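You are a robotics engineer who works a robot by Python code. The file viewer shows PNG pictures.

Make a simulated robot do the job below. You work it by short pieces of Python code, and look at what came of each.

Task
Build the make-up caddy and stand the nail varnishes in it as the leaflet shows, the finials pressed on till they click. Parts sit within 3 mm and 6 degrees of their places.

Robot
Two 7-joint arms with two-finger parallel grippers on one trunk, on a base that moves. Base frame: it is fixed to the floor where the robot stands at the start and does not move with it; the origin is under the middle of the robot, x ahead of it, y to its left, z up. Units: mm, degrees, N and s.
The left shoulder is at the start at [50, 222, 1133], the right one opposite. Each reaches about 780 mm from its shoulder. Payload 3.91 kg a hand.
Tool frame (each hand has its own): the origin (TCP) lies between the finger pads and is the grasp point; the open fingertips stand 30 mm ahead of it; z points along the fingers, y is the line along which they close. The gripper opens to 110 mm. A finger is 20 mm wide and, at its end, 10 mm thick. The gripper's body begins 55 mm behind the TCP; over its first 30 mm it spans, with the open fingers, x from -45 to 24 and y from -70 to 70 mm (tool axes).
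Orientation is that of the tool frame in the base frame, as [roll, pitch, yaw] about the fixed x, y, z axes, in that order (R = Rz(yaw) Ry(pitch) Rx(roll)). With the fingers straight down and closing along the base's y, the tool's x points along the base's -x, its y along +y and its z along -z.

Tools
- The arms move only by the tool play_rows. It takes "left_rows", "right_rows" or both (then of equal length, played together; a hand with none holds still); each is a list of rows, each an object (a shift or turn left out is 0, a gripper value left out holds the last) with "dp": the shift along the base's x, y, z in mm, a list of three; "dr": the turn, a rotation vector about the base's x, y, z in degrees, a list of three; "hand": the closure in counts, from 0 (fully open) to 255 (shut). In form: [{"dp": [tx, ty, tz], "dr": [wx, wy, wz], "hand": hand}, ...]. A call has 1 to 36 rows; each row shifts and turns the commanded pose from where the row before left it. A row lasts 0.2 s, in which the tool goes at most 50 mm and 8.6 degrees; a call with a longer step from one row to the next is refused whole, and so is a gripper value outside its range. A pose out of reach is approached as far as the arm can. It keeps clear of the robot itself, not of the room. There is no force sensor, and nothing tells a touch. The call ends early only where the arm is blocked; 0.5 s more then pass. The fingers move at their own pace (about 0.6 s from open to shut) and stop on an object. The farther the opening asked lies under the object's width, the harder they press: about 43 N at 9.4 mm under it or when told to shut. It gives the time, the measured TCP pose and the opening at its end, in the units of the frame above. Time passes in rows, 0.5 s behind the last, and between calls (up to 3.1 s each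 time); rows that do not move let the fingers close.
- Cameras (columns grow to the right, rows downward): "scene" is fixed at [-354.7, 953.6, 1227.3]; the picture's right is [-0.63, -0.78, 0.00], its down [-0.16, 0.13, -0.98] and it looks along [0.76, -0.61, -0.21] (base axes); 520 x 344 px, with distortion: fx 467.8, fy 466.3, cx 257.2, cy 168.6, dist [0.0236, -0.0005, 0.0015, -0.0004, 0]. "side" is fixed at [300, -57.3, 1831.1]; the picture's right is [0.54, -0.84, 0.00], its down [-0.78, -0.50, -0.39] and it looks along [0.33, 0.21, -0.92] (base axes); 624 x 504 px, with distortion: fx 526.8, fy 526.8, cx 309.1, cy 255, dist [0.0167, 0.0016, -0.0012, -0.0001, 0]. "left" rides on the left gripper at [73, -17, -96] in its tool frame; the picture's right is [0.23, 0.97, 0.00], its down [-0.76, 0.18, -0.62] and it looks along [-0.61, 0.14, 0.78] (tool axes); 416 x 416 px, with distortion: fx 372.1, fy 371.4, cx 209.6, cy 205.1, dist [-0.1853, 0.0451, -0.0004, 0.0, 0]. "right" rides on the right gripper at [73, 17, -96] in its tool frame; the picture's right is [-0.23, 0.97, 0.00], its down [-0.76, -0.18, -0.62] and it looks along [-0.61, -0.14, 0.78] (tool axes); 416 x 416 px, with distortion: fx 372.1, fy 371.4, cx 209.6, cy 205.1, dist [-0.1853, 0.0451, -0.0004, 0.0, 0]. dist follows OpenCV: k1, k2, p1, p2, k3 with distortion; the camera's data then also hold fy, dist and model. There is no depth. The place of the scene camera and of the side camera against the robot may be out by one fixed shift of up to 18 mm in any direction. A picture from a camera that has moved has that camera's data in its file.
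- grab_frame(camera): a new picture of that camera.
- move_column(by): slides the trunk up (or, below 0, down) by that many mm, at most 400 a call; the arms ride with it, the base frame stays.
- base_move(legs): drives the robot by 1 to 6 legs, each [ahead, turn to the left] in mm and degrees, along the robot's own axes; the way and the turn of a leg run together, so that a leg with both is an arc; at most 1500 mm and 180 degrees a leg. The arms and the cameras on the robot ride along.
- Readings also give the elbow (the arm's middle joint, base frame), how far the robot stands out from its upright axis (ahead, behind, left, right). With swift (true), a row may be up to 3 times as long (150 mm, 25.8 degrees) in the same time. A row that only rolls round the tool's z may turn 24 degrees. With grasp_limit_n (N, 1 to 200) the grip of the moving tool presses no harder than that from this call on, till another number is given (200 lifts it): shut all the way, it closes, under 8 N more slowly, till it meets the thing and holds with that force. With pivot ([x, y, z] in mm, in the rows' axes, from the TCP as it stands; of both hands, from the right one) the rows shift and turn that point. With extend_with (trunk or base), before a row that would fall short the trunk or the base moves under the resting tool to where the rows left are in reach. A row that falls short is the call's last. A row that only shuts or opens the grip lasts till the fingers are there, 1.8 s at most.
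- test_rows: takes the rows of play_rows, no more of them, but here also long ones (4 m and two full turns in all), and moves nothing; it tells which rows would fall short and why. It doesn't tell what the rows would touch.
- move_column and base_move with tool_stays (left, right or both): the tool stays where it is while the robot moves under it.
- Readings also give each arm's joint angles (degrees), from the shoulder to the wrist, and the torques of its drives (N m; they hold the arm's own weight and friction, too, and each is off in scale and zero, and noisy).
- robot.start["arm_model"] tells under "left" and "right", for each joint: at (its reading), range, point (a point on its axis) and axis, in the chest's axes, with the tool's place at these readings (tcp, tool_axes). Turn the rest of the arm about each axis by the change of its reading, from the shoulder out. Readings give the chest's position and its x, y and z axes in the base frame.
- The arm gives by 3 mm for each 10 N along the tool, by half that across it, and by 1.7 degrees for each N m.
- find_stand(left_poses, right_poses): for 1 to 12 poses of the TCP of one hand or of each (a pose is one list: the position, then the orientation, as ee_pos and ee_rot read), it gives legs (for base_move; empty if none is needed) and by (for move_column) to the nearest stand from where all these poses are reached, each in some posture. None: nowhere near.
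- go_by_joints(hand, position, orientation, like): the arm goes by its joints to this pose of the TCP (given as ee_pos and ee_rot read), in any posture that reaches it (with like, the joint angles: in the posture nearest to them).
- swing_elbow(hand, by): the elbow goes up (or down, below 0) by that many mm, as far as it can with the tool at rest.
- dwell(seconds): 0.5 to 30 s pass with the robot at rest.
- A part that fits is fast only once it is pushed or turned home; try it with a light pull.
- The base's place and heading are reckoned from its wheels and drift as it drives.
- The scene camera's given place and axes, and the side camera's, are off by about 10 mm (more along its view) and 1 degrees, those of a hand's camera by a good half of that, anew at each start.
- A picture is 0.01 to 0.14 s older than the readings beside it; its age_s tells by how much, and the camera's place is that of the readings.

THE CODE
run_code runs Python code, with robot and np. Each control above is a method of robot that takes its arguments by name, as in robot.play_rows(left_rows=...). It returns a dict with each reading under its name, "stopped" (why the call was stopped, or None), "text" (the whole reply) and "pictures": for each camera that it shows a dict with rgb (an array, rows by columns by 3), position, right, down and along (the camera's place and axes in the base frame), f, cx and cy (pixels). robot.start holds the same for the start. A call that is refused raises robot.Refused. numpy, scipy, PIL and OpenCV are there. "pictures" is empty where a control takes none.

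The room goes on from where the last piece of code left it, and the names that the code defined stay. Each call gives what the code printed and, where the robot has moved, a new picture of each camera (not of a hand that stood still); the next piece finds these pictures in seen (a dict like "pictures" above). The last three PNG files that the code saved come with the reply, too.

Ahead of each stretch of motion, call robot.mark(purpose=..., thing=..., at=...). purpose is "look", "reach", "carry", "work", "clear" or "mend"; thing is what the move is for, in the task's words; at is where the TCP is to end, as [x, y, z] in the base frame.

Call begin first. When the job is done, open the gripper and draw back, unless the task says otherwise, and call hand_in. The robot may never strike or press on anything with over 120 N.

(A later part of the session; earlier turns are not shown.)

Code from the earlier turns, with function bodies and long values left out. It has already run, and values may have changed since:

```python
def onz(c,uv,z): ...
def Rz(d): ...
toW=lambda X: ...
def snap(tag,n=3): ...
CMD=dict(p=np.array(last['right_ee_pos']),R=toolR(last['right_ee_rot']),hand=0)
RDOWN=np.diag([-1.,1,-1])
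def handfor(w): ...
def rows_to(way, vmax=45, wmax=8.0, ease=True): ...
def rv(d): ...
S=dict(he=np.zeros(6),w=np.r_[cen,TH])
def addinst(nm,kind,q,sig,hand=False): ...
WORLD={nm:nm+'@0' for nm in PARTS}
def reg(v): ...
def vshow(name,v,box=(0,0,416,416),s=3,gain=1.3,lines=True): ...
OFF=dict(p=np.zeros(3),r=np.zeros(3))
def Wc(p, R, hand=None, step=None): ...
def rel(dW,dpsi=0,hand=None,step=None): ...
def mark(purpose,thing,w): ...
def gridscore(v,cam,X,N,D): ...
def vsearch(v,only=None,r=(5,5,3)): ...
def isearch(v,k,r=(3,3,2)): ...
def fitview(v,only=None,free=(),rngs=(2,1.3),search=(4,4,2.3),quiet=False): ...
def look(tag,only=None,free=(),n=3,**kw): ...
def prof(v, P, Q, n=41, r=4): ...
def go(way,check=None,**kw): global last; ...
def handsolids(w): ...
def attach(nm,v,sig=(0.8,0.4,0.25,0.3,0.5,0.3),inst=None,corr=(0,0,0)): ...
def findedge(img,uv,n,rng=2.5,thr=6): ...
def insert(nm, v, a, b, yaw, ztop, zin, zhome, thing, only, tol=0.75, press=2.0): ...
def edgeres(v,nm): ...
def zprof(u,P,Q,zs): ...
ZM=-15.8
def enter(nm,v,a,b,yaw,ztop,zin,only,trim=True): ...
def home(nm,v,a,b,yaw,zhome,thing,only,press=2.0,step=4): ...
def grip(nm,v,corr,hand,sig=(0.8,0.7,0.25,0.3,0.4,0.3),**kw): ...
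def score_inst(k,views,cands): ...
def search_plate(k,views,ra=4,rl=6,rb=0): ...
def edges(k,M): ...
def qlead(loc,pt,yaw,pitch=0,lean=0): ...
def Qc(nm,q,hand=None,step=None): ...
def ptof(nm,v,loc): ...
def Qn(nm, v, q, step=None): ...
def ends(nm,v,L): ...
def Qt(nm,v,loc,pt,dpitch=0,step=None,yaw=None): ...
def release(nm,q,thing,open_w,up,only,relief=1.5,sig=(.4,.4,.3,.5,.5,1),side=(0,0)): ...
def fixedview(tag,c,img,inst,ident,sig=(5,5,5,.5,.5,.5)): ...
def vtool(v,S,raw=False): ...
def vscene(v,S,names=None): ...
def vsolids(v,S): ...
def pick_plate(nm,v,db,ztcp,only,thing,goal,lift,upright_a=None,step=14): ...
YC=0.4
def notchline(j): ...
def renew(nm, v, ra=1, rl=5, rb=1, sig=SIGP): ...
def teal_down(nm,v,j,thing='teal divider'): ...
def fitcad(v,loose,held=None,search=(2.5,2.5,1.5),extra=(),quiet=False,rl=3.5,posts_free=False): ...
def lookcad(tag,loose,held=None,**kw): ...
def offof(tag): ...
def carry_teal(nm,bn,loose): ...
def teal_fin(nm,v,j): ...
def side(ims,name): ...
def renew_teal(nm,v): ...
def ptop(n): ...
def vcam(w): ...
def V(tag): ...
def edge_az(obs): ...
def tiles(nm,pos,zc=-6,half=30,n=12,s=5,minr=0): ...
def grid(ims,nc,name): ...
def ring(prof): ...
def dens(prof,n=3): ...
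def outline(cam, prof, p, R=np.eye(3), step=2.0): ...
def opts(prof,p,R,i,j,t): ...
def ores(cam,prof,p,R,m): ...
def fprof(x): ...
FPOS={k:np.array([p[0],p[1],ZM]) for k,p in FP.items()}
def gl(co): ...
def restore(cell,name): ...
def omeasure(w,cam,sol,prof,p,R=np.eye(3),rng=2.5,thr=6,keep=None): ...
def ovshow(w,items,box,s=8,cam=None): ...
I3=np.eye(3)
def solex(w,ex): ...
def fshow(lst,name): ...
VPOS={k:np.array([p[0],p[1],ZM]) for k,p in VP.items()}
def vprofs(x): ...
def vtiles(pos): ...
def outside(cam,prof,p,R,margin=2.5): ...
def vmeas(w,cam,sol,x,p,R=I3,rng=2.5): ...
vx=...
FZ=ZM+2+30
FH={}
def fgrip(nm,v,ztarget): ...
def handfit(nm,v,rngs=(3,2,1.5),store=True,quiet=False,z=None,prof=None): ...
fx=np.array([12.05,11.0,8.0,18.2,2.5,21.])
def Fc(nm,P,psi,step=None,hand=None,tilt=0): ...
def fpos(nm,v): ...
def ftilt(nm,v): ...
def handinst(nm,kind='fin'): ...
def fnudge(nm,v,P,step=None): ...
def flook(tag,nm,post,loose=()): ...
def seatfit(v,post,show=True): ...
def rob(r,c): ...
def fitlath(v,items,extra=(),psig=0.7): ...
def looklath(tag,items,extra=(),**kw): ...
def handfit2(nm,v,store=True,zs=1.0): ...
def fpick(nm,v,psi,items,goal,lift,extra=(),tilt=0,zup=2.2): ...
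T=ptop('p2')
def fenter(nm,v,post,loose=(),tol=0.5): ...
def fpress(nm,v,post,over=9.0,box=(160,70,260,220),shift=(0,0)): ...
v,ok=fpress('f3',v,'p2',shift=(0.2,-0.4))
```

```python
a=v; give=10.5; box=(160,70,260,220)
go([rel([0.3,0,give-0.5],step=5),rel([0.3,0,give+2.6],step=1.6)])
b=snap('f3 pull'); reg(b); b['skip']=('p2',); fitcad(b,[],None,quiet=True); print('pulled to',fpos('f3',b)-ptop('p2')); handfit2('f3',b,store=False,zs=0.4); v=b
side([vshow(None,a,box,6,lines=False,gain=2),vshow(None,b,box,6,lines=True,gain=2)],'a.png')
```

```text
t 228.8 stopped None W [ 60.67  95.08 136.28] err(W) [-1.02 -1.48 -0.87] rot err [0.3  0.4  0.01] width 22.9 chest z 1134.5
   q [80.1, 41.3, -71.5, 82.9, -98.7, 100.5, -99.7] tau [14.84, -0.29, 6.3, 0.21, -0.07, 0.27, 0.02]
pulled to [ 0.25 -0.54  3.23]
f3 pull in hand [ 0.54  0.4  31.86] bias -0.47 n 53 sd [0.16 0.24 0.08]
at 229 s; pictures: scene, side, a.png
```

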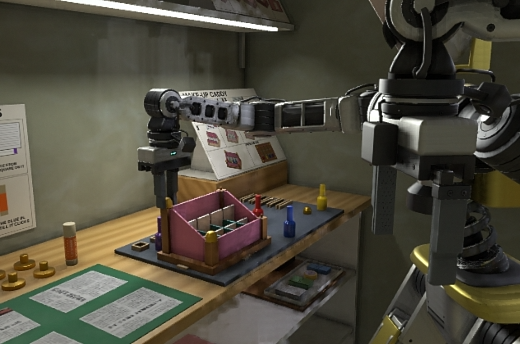

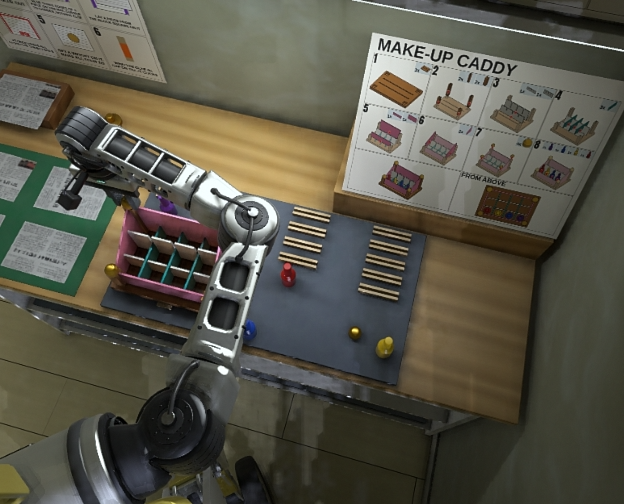

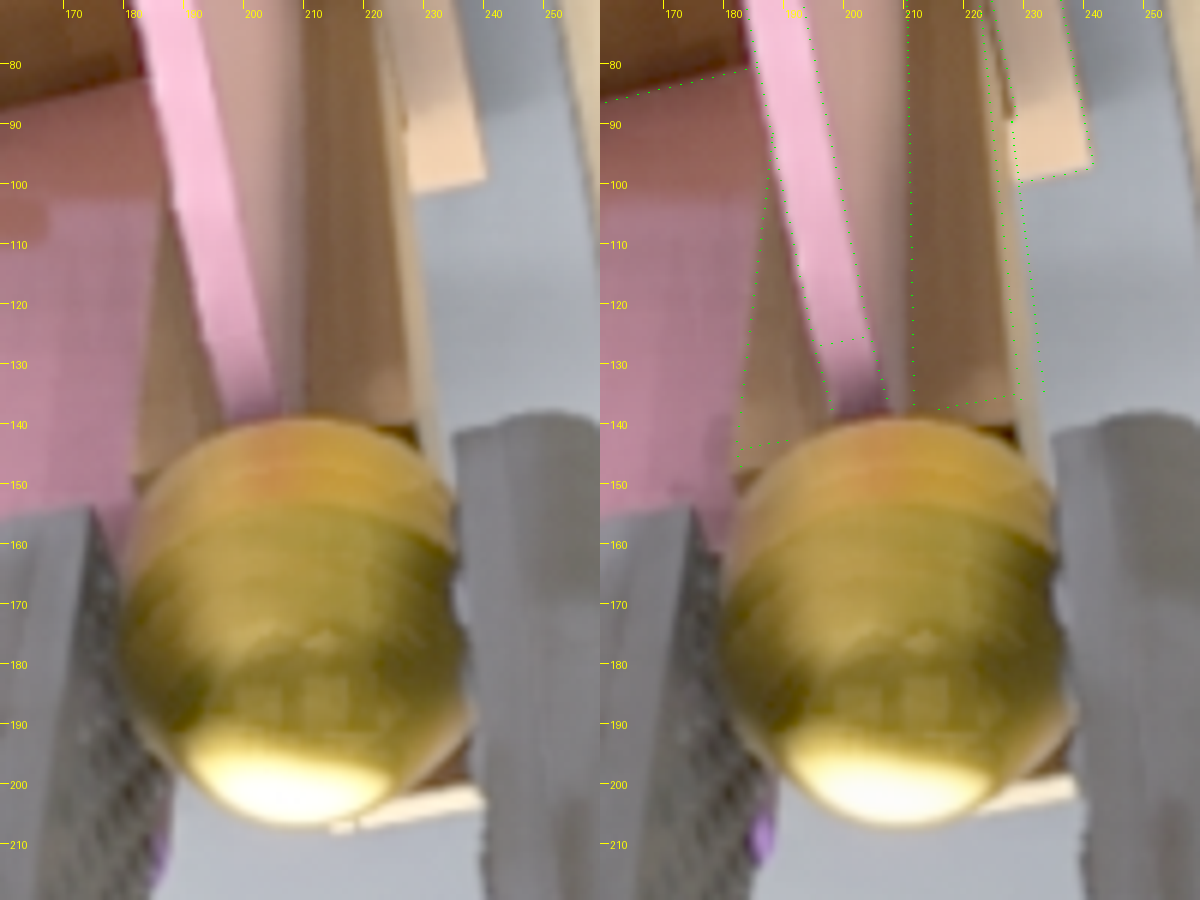

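```python
def fleave(nm,v,post,down,up=42,ztol=1.7,shift=(0,0),away=(0,0)):
    z0=(vtool(v,S)[0]-toW(v['cmd'][0]))[2]
    go([rel([shift[0],shift[1],-down],step=1.8)])
    v=flook(nm+' back',nm,post); give=(vtool(v,S)[0]-toW(v['cmd'][0]))[2]-z0; print('give',give)
    if (fpos(nm,v)-ptop(post))[2]>ztol or give<0.8: print('CHECK'); return v
    mark('clear','finial',toW(CMD['p'])+[away[0],away[1],up])
    go([rel([0,0,min(give-0.7,2)]),rel([0,0,min(give-0.7,2)],hand=handfor(38)),rel([away[0],away[1],up],step=21)])
    addinst(nm+'@s','fin',np.r_[ptop(post),0,0,0],[1]*6); WORLD[nm]=nm+'@s'
    v=lookcad(nm+' left',[post],None); seatfit(v,post).save('a.png'); return v
v=fleave('f3',v,'p2',4.6,up=36,shift=(0,0))
```

```text
t 229.5 stopped None W [ 59.57  96.51 133.68] err(W) [-2.11 -0.05  1.13] rot err [0.2  0.1  0.11] width 22.9 chest z 1134.6
   q [79.9, 41.1, -71.7, 82.8, -99.0, 100.3, -99.7] tau [12.08, 0.8, 5.5, 0.39, -0.12, 0.1, -0.16]
f3 back vis-cmd [-1.5  -1.2   1.16] finial [ 59.65  95.85 102.11] post [ 60.05  95.87 100.77] diff [-0.4  -0.02  1.34] tilt [-0.41 -0.07] {'base@0': (72, 0.14), 'p2@s15': (69, 0.2)}
give 2.714068216953109
t 230.9 stopped None W [ 61.94  95.07 166.18] err(W) [ 0.25 -1.49 -2.37] rot err [0.3  0.1  0.11] width 37.8 chest z 1134.5
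   q [83.3, 40.8, -70.4, 82.3, -97.1, 104.0, -99.7] tau [14.64, -0.26, 5.96, -0.08, 0.3, 0.07, -0.19]
f3 left vis delta [-2.03 -1.27  0.05 -0.06 -0.08  0.17] | tcp [ 60.47  94.86 167.82] | vis-cmd [-1.22 -1.7  -0.73]
    {'base@0': (71, 0.17), 'p2@s16': (48, 0.23), 'wB@s16': (120, 0.17), 'kB@s3': (137, 0.09), 't1@s3': (11, 0.87), 't2@s2': (71, 0.21), 't3@s1': (56, 0.24), 's1@s1': (64, 0.24)}
    {'p2': [59.82, 94.89, -9.97, -0.15, 0.04, 0.06]}
finial on p2 offset from seat [-0.01 -0.08  0.74] bias 0.37 n 86
at 231 s; pictures: scene, right, side, a.png
```

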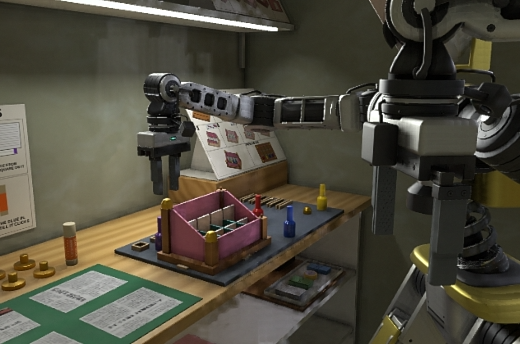

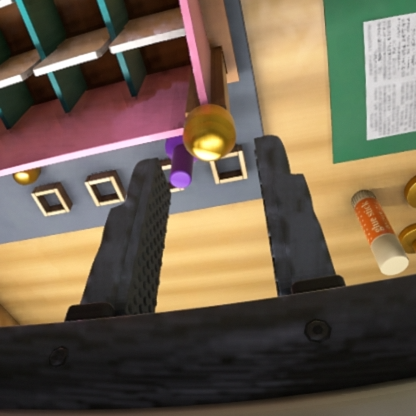

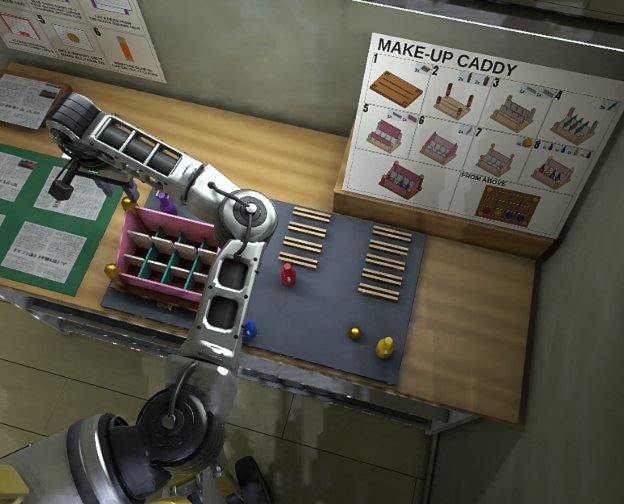

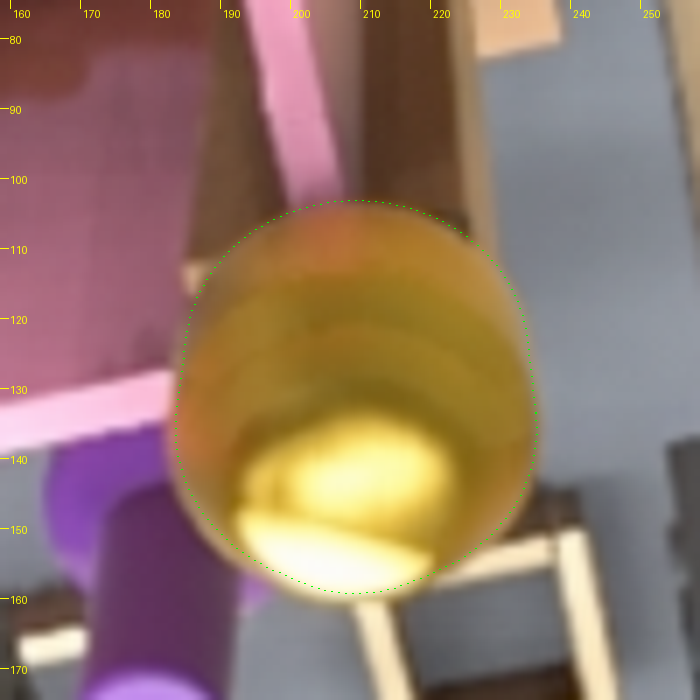

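```python
OFF['p']=np.array([-0.6,-1.5,-1.5]); OFF['r']=np.zeros(3)
p=FPOS['f4']; mark('reach','finial',[p[0],p[1],FZ])
go([Wc([10,-120,158],-8,step=47),Wc([-34,-352,118],-38,step=47),Wc([p[0],p[1]+1,86],-40,step=40),Wc([p[0],p[1],46],-40,step=20)])
v=looklath('over f4',['f4','yellow'])
ovshow(v,[(fprof(fx),FPOS['f4'],I3)]+[(P,VPOS['yellow'],I3) for P in vprofs(vx)],(0,0,416,320),3).save('a.png')
```

```text
t 234.3 stopped None W [ -40.85 -376.46   44.58] err(W) [-1.67 -1.69 -2.92] rot err [0.26 0.31 0.41] width 37.8 chest z 1132.2
   q [73.7, 130.6, -99.7, 120.2, -91.4, 65.7, -110.8] tau [-1.66, 2.55, 5.87, -0.1, 0.14, 0.01, -0.02]
over f4 vis delta [ 0.36 -0.21 -0.85 -0.01 -0.01 -0.01] shift [-0.64  0.    0.42  0.12] tcp [ -40.77 -376.37   45.18] vis-cmd [-1.59 -1.6  -2.32] n 147
at 234 s; pictures: scene, right, side, a.png
```

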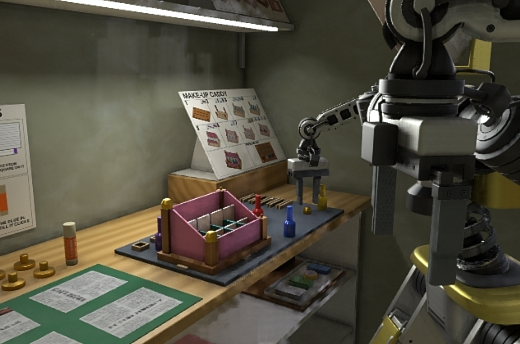

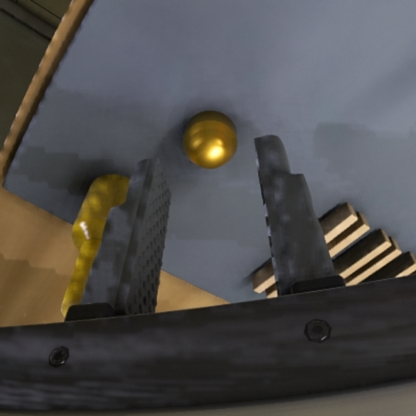

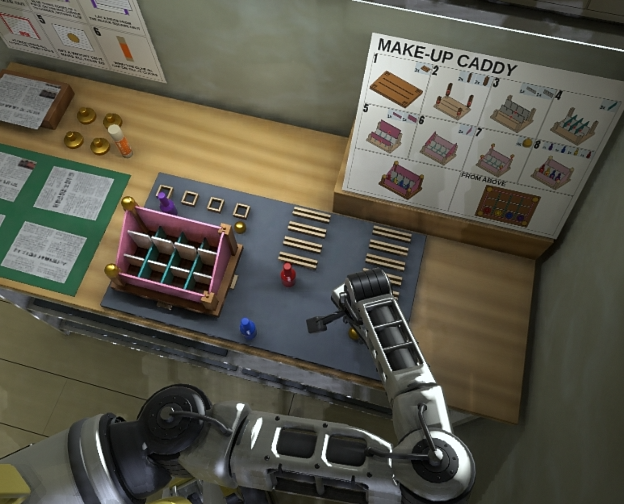

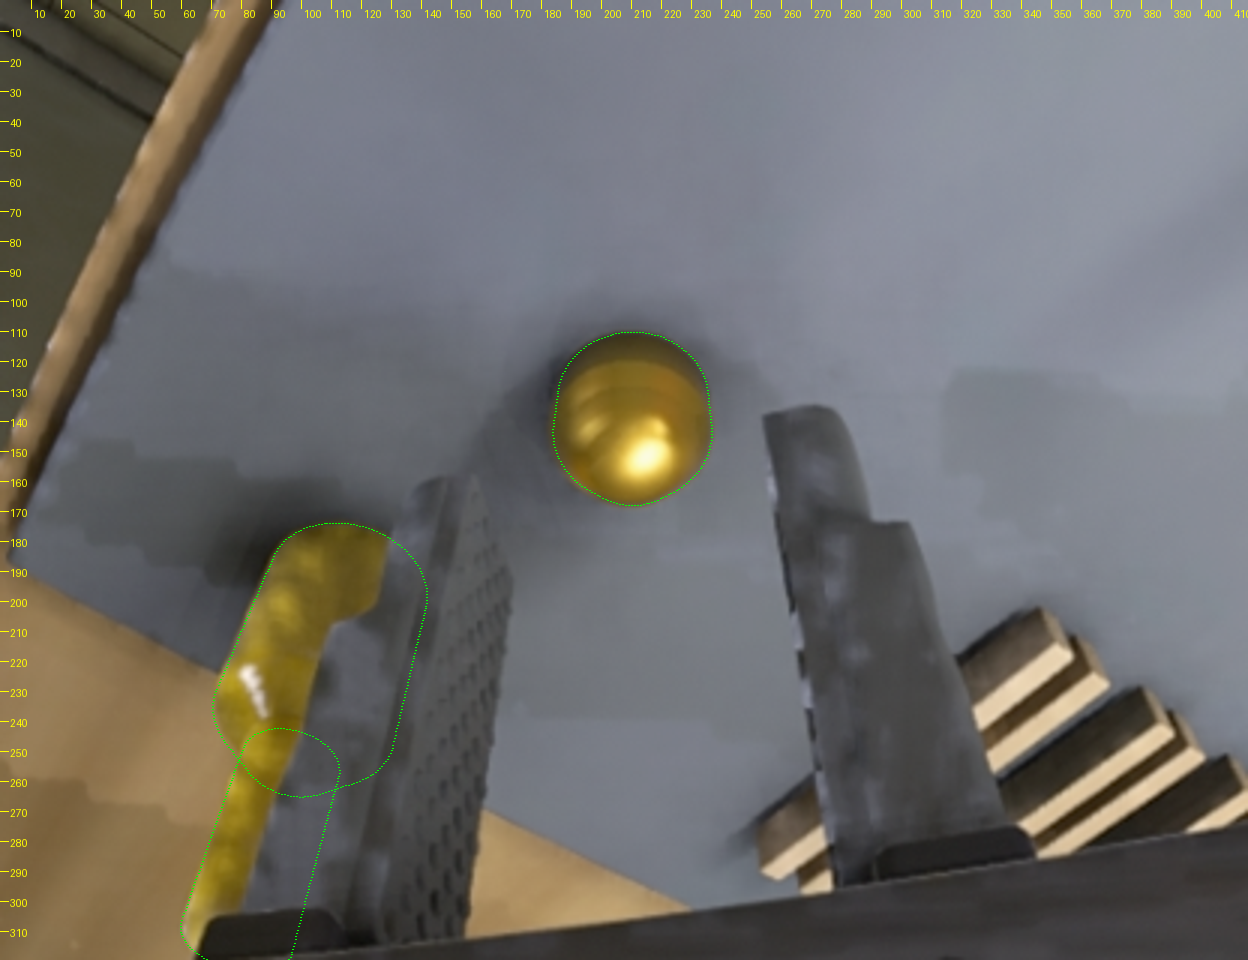

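```python
v=fpick('f4',v,-40,['f4','yellow'],[-60.3,-95.5,83],[[3,14,92]])
```

```text
t 235.2 stopped None W [ -40.51 -377.95   16.78] err(W) [-1.43 -2.97 -1.94] rot err [0.19 0.23 0.31] width 37.8 chest z 1132.6
   q [74.9, 128.2, -105.8, 118.4, -94.6, 61.3, -109.6] tau [-1.49, 1.63, 5.67, -0.11, 0.12, 0.02, -0.11]
at f4 vis delta [-0.94 -0.87 -1.02 -0.02  0.01 -0.01] shift [0.05 0.13 0.14 0.05] tcp [ -41.07 -376.49   16.76] vis-cmd [-1.99 -1.51 -1.96] n 165
t 235.8 stopped None W [ -40.1  -378.3    16.88] err(W) [-1.02 -3.32 -1.84] rot err [0.19 0.23 0.31] width 22.9 chest z 1132.5
   q [74.8, 128.1, -105.7, 118.3, -94.6, 61.4, -109.7] tau [-1.59, 1.15, 5.17, 0.06, 0.08, 0.01, -0.05]
seen in hand [-0.49  0.71 32.56]
t 237.1 stopped None W [ -37.64 -363.29  108.58] err(W) [-1.56 -2.31 -2.14] rot err [0.19 0.23 0.31] width 22.9 chest z 1132.1
   q [73.9, 133.3, -86.6, 123.2, -85.0, 77.0, -109.9] tau [-1.64, 1.43, 5.82, -1.13, 0.27, 0.07, -0.14]
f4 lifted in hand [ 0.8   0.4  31.18] bias -0.14 n 56 sd [0.16 0.23 0.08]
at 237 s; pictures: scene, right, side, a.png
```

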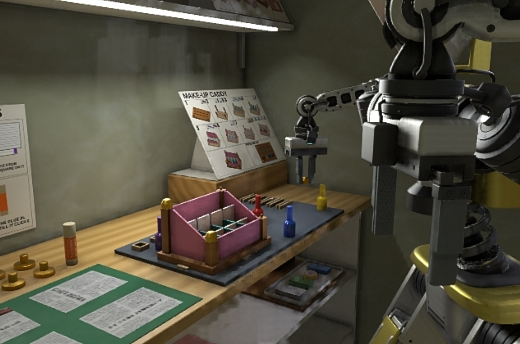

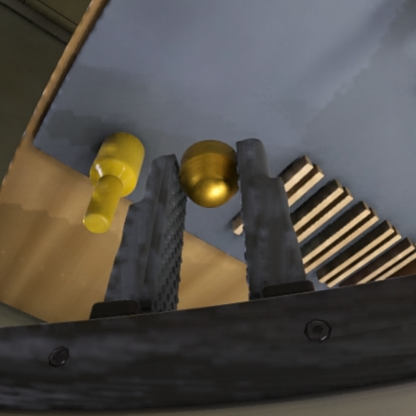

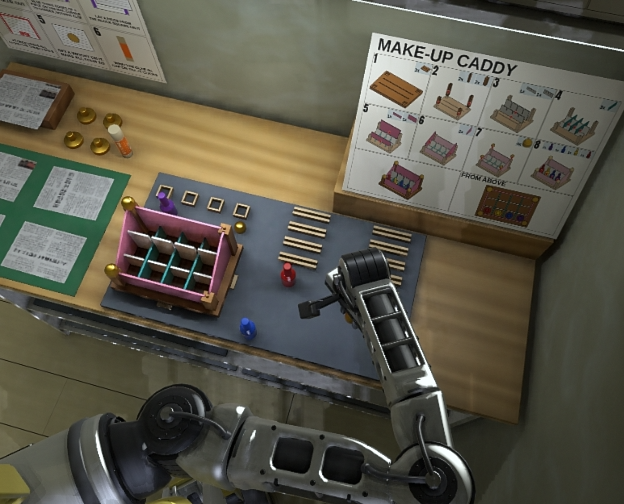

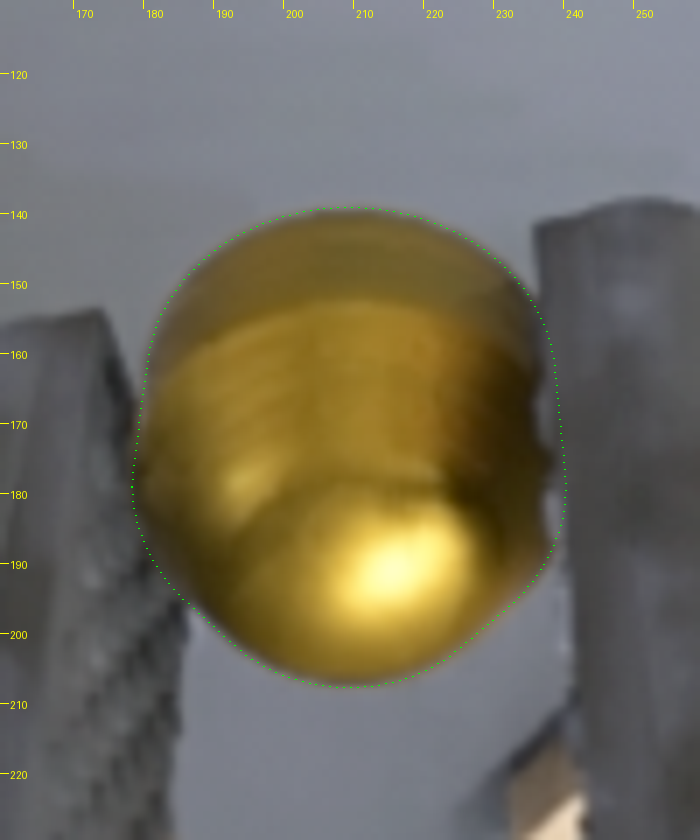

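```python
FH['f4']['p']=np.array([0.25,0.4,32.1]); FH['f4']['p0']=FH['f4']['p'].copy(); handinst('f4')
OFF['p']=np.array([0,-1.5,-1.2]); OFF['r']=np.zeros(3)
T=ptop('p3'); print(T)
go([Fc('f4',[-42,-200,80],-12,step=45),Fc('f4',[-58,-108,73],0,step=45),Fc('f4',[T[0],T[1],63.5],0,step=9)])
v=flook('f4 hover','f4','p3',['kF','s2']); handfit2('f4',v,store=False,zs=0.5)
side([vshow(None,v,(150,60,270,220),5),vshow(None,v,(150,60,270,220),5,lines=False,gain=2)],'a.png')
```

```text
[-60.61 -95.68  50.9 ]
t 239.4 stopped None W [-61.27 -97.82  95.18] err(W) [-0.91 -3.25 -1.62] rot err [0.3  0.2  0.01] width 22.9 chest z 1133.8
   q [70.1, 83.7, -75.1, 134.9, -94.9, 87.7, -88.3] tau [5.98, 1.72, 5.29, 0.75, 0.13, -0.08, -0.14]
f4 hover vis-cmd [ 0.09 -3.65 -2.87] finial [-60.6  -97.65  61.83] post [-60.89 -95.71  50.9 ] diff [ 0.3  -1.94 10.94] tilt [-0.18 -0.31] {'base@0': (134, 0.16), 'p3@s7': (28, 0.28)}
f4 hover in hand [ 0.74  0.4  31.64] bias -0.44 n 53 sd [0.18 0.26 0.08]
at 239 s; pictures: scene, right, side, a.png
```

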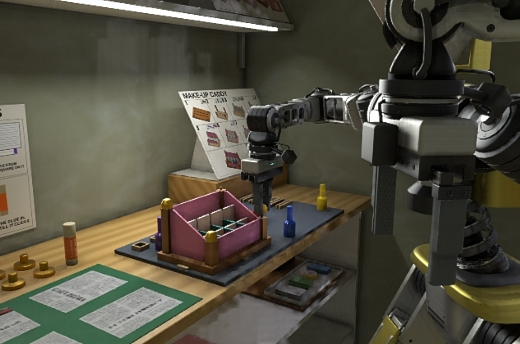

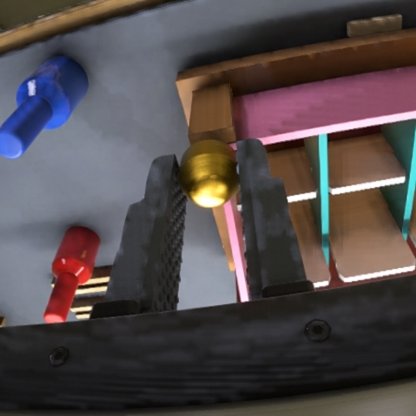

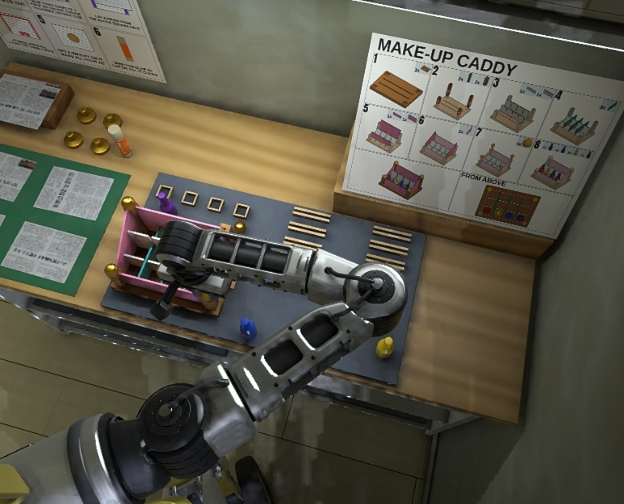

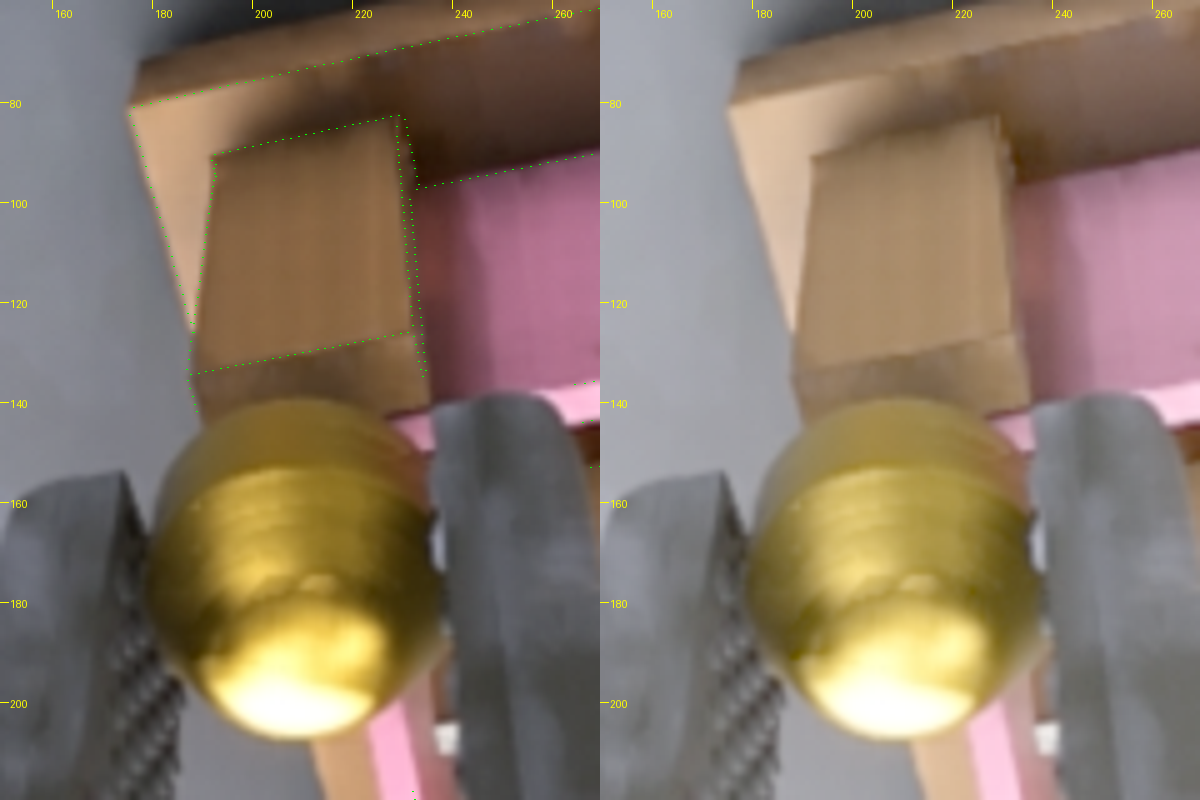

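```python
FH['f4']['p']=np.array([0.5,0.4,32.0])
v,ok=fenter('f4',v,'p3'); handfit2('f4',v,store=False,zs=0.4)
side([vshow(None,v,(160,90,260,220),6),vshow(None,v,(160,90,260,220),6,lines=False,gain=2)],'a.png')
```

```text
t 239.9 stopped None W [-60.02 -94.13  95.08] err(W) [ 0.39 -1.5  -1.28] rot err [0.3  0.2  0.01] width 22.9 chest z 1133.8
   q [70.1, 83.2, -75.1, 134.7, -94.9, 87.9, -88.1] tau [6.89, 1.41, 5.44, 0.29, 0.12, 0.09, -0.06]
f4 aim vis-cmd [ 0.13 -3.75 -2.44] finial [-60.82 -95.83  61.92] post [-61.02 -95.68  50.89] diff [ 0.2  -0.15 11.03] tilt [-0.25 -0.26] {'base@0': (136, 0.18), 'p3@s8': (30, 0.25)}
t 241.2 stopped None W [-61.35 -94.63  88.68] err(W) [-0.82 -2.09 -0.66] rot err [0.3  0.2  0.01] width 22.9 chest z 1133.8
   q [69.1, 82.9, -75.8, 134.6, -96.2, 86.9, -87.8] tau [6.6, 1.97, 5.36, 0.44, 0.18, 0.0, -0.11]
f4 in vis-cmd [-0.08 -3.02 -2.59] finial [-61.19 -94.99  54.75] post [-61.14 -95.4   50.89] diff [-0.05  0.4   3.86] tilt [-0.18 -0.3 ] {'base@0': (136, 0.2), 'p3@s9': (23, 0.19)}
IN
f4 in in hand [ 0.85  0.4  31.86] bias -0.45 n 55 sd [0.17 0.25 0.08]
at 241 s; pictures: scene, right, side, a.png
```

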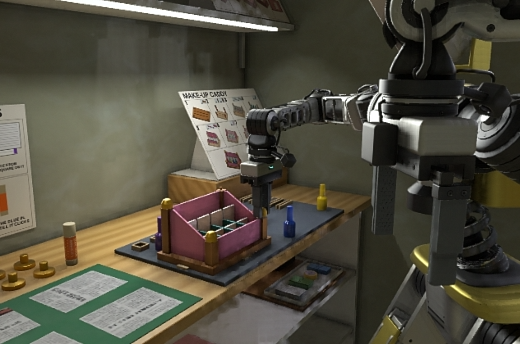

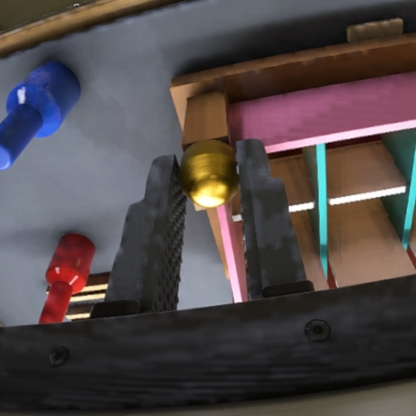

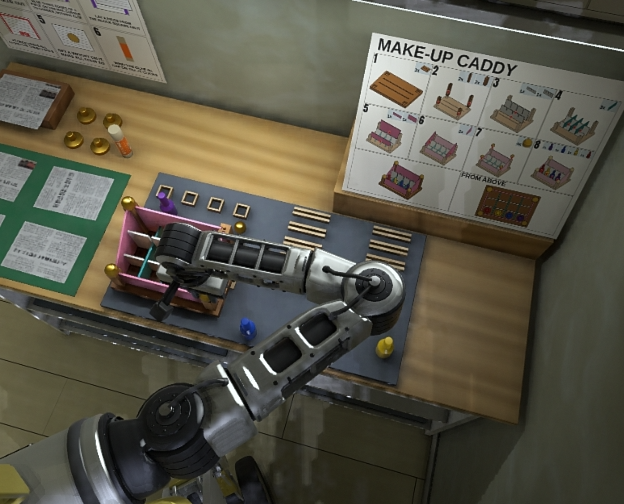

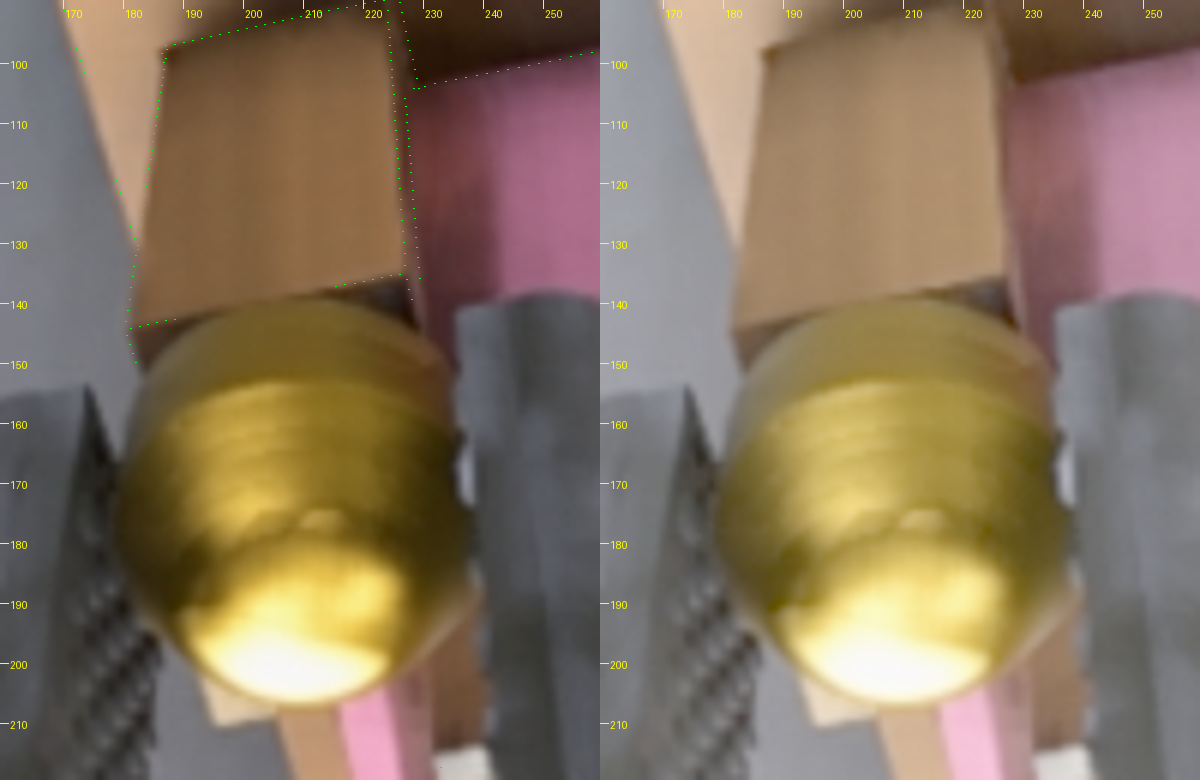

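```python
v,ok=fpress('f4',v,'p3',shift=(0.4,-0.3))
```

```text
t 242.9 stopped None W [-60.75 -95.68  83.98] err(W) [-0.63 -2.83  7.5 ] rot err [0.3  0.2  0.11] width 22.9 chest z 1134.6
   q [68.2, 83.1, -76.1, 134.2, -97.1, 85.9, -88.4] tau [1.25, 1.69, 0.93, -1.34, -0.47, -0.44, -0.14]
f4 press vis-cmd [ 0.03 -3.58  5.76] finial [-60.58 -95.79  50.24] post [-61.16 -95.57  50.89] diff [ 0.57 -0.21 -0.65] tilt [-0.33 -0.42] {'base@0': (129, 0.21), 'p3@s10': (18, 0.13)}
give 8.348699250388577 dtau [-5.4 -0.3 -4.4 -1.8 -0.6 -0.4 -0. ]
f4 press in hand [ 0.55  0.4  32.1 ] bias -0.48 n 54 sd [0.17 0.25 0.08]
t 244.2 stopped None W [-59.23 -93.98  86.98] err(W) [ 0.9  -1.14 -0.25] rot err [0.2  0.2  0.11] width 22.9 chest z 1134.7
   q [68.6, 82.9, -75.6, 134.2, -96.4, 86.7, -88.2] tau [6.93, 1.79, 5.61, 0.61, 0.12, -0.08, -0.11]
pulled to [1.25 0.31 2.03]
f4 pull in hand [ 0.6   0.4  32.07] bias -0.51 n 54 sd [0.17 0.25 0.08]
at 244 s; pictures: scene, side, a.png
```

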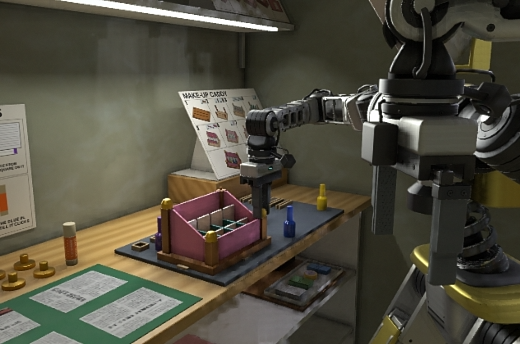

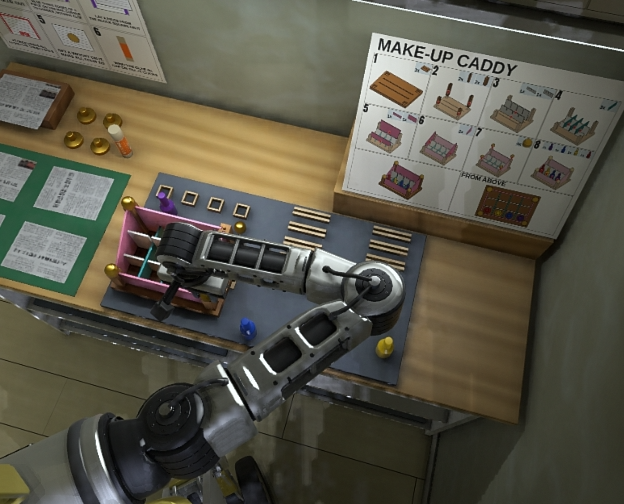

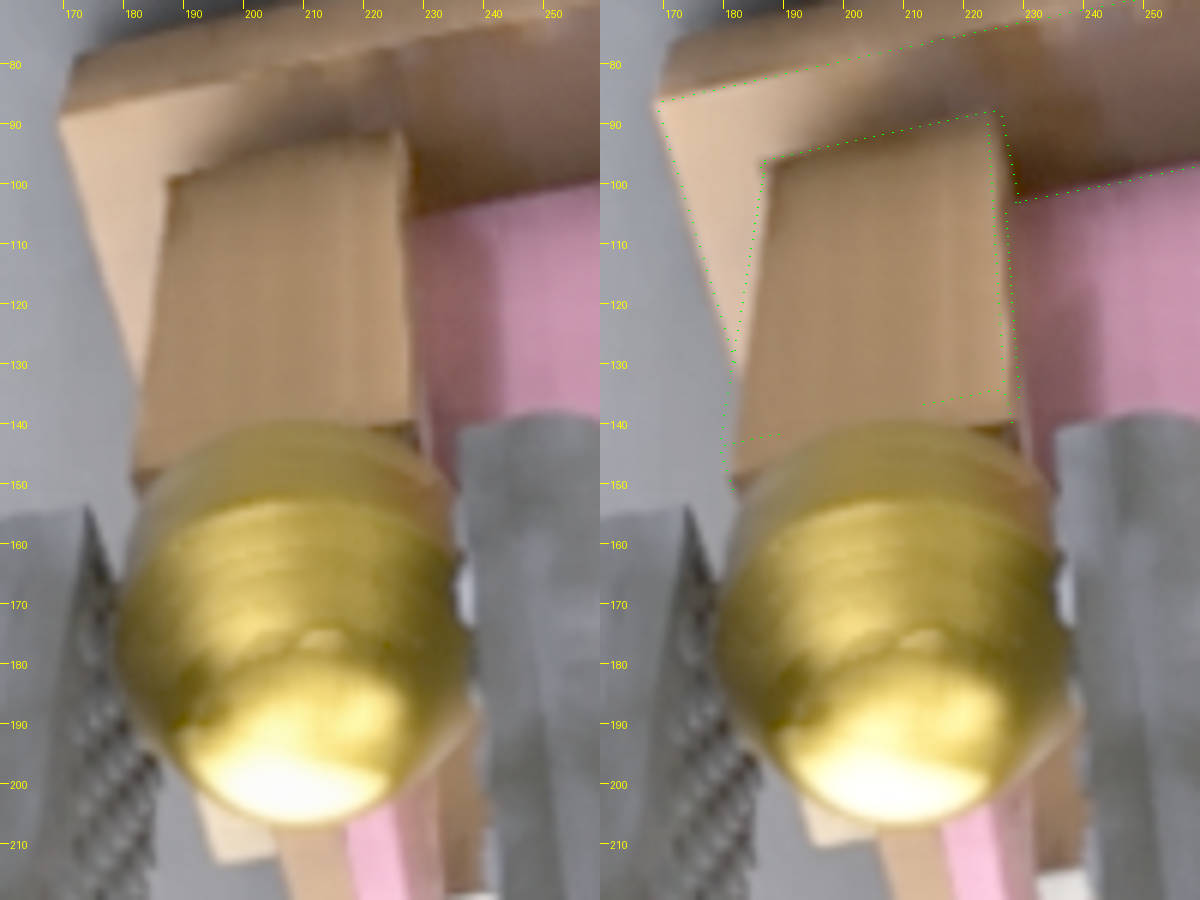

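```python
v=fleave('f4',v,'p3',4.8,up=42,shift=(-0.3,-0.2))
c=vcam(V('kB home')); print([np.round(onz(c,uv,ZM+8),1) for uv in [(346,218),(384,211),(349,241),(383,235)]])
```

```text
t 245.0 stopped None W [-59.7  -94.76  82.88] err(W) [ 0.72 -1.72  0.45] rot err [0.3  0.1  0.11] width 22.9 chest z 1134.9
   q [68.2, 82.8, -75.8, 134.2, -97.0, 86.2, -88.1] tau [4.37, 0.94, 4.04, -0.07, -0.1, -0.17, -0.06]
f4 back vis-cmd [ 0.93 -2.65 -0.01] finial [-60.05 -95.12  50.42] post [-60.68 -96.18  50.9 ] diff [ 0.62  1.06 -0.48] tilt [-0.21 -0.31] {'base@0': (130, 0.24), 'p3@s11': (18, 0.32)}
give 2.301179588015671
t 246.6 stopped None W [-60.38 -96.12 123.68] err(W) [ 0.05 -3.08 -0.75] rot err [0.3  0.1  0.11] width 38.3 chest z 1134.8
   q [72.5, 83.4, -70.9, 134.9, -90.1, 92.3, -88.2] tau [5.94, 2.02, 5.06, -0.07, 0.1, -0.18, -0.08]
f4 left vis delta [-0.31 -0.52 -0.27  0.   -0.07  0.17] | tcp [-59.51 -96.43 122.  ] | vis-cmd [ 0.92 -3.39 -2.42]
    {'base@0': (177, 0.18), 'p3@s12': (8, 1.27), 'p4@s1': (26, 0.28), 'kF@s2': (153, 0.21), 'wF@s15': (66, 0.13), 'wB@s16': (69, 0.16), 't1@s3': (32, 0.88), 't2@s2': (76, 0.26), 's2@s1': (51, 0.83)}
    {'p3': [-60.29, -95.42, -10.3, -0.2, 0.27, -180.02]}
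finial on p3 offset from seat [0.01 1.07 1.35] bias 0.03 n 83
[array([[139.3, -74.5,  -7.8]]), array([[169.3, -74. ,  -7.8]]), array([[ 142.2, -100.7,   -7.8]]), array([[ 170.6, -100.6,   -7.8]])]
at 247 s; pictures: scene, right, side, a.png
```

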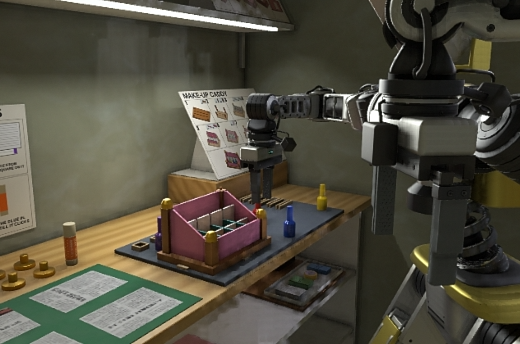

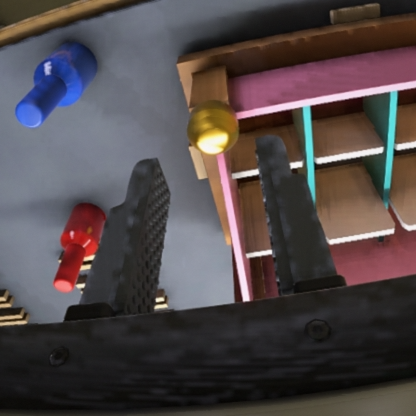

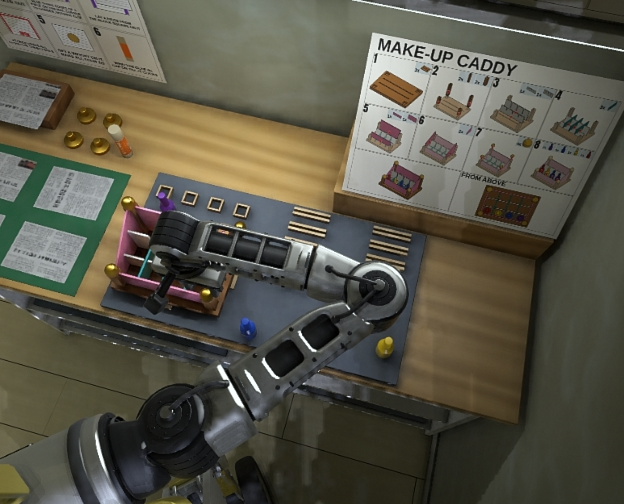

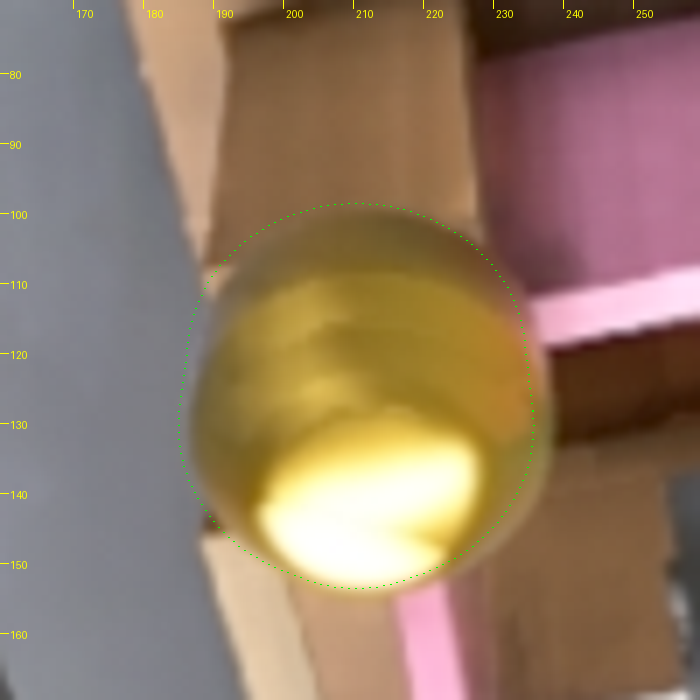

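```python
addinst('p3@x','LS',[-60.15,-95.05,-10.3,0.0,0.2,-180.1],(.3,.3,.15,.8,.8,1)); WORLD['p3']='p3@x'
def RT(psi,tilt=0): return Rz(psi)@rv(np.array([0,tilt,0.]))@RDOWN
p=FPOS['f1']; R1=RT(-180,-8); tcp1=p+[0,0,6.5]-R1@np.array([0,YC,27.0]); print(tcp1, R1[:,2])
OFF['p']=np.array([-0.8,-1.0,-0.5]); OFF['r']=np.zeros(3)
way=[Wc([-5,-98,158],RT(-55)),Wc([85,-96,164],RT(-135,-3)),Wc([122,-93,135],RT(-172,-7)),Wc(tcp1+[2,0,75],R1,step=45),Wc(tcp1+[1,0,32],R1,step=22)]
rows,_,_,_=rows_to(way); print(len(rows)); t=robot.test_rows(right_rows=rows); print(t['text'])
```

```text
[121.79 -92.45  17.44] [-0.14 -0.   -0.99]
27
every row is in reach
at 247 s; pictures: scene, side
```

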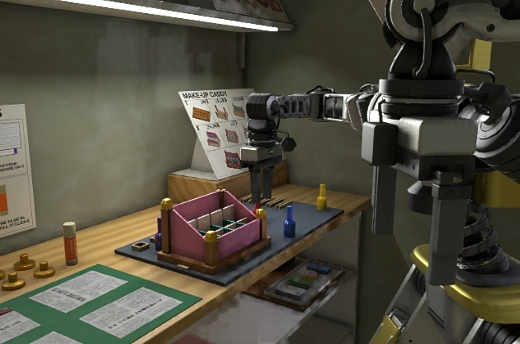

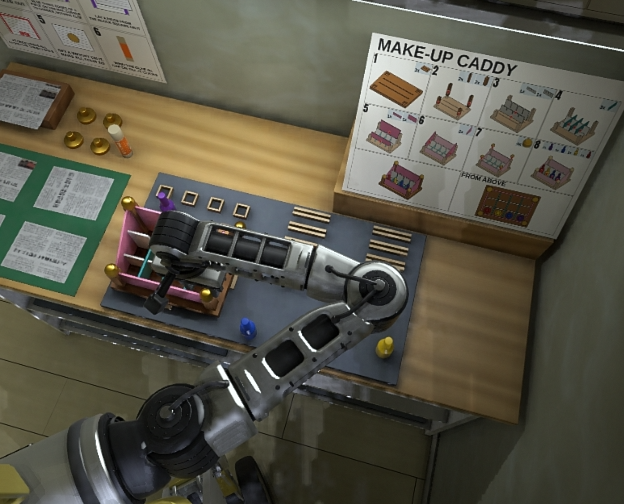

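```python
mark('reach','finial',tcp1); go(way,check=False)
v=looklath('over f1',['f1'],extra=['base','p4','kB'])
im=vshow(None,v,(0,0,416,320),3); im.save('a.png'); ovshow(v,[(fprof(fx),FPOS['f1'],I3)],(160,70,260,190),6).save('b.png')
```

```text
t 252.6 stopped None W [123.12 -93.6   48.78] err(W) [-0.47 -2.15 -1.16] rot err [-0.2  -0.1   0.13] width 38.3 chest z 1134.2
   q [69.3, 67.0, -75.1, 82.0, -91.0, 89.4, 54.6] tau [11.14, 2.53, 6.05, 0.48, 0.16, 0.1, -0.17]
over f1 vis delta [ 0.17 -0.68 -1.42  0.11  0.02  0.11] shift [-0.31 -0.09] tcp [123.68 -92.77  48.32] vis-cmd [ 0.09 -1.32 -1.61] n 222
at 253 s; pictures: scene, right, side, a.png, b.png
```

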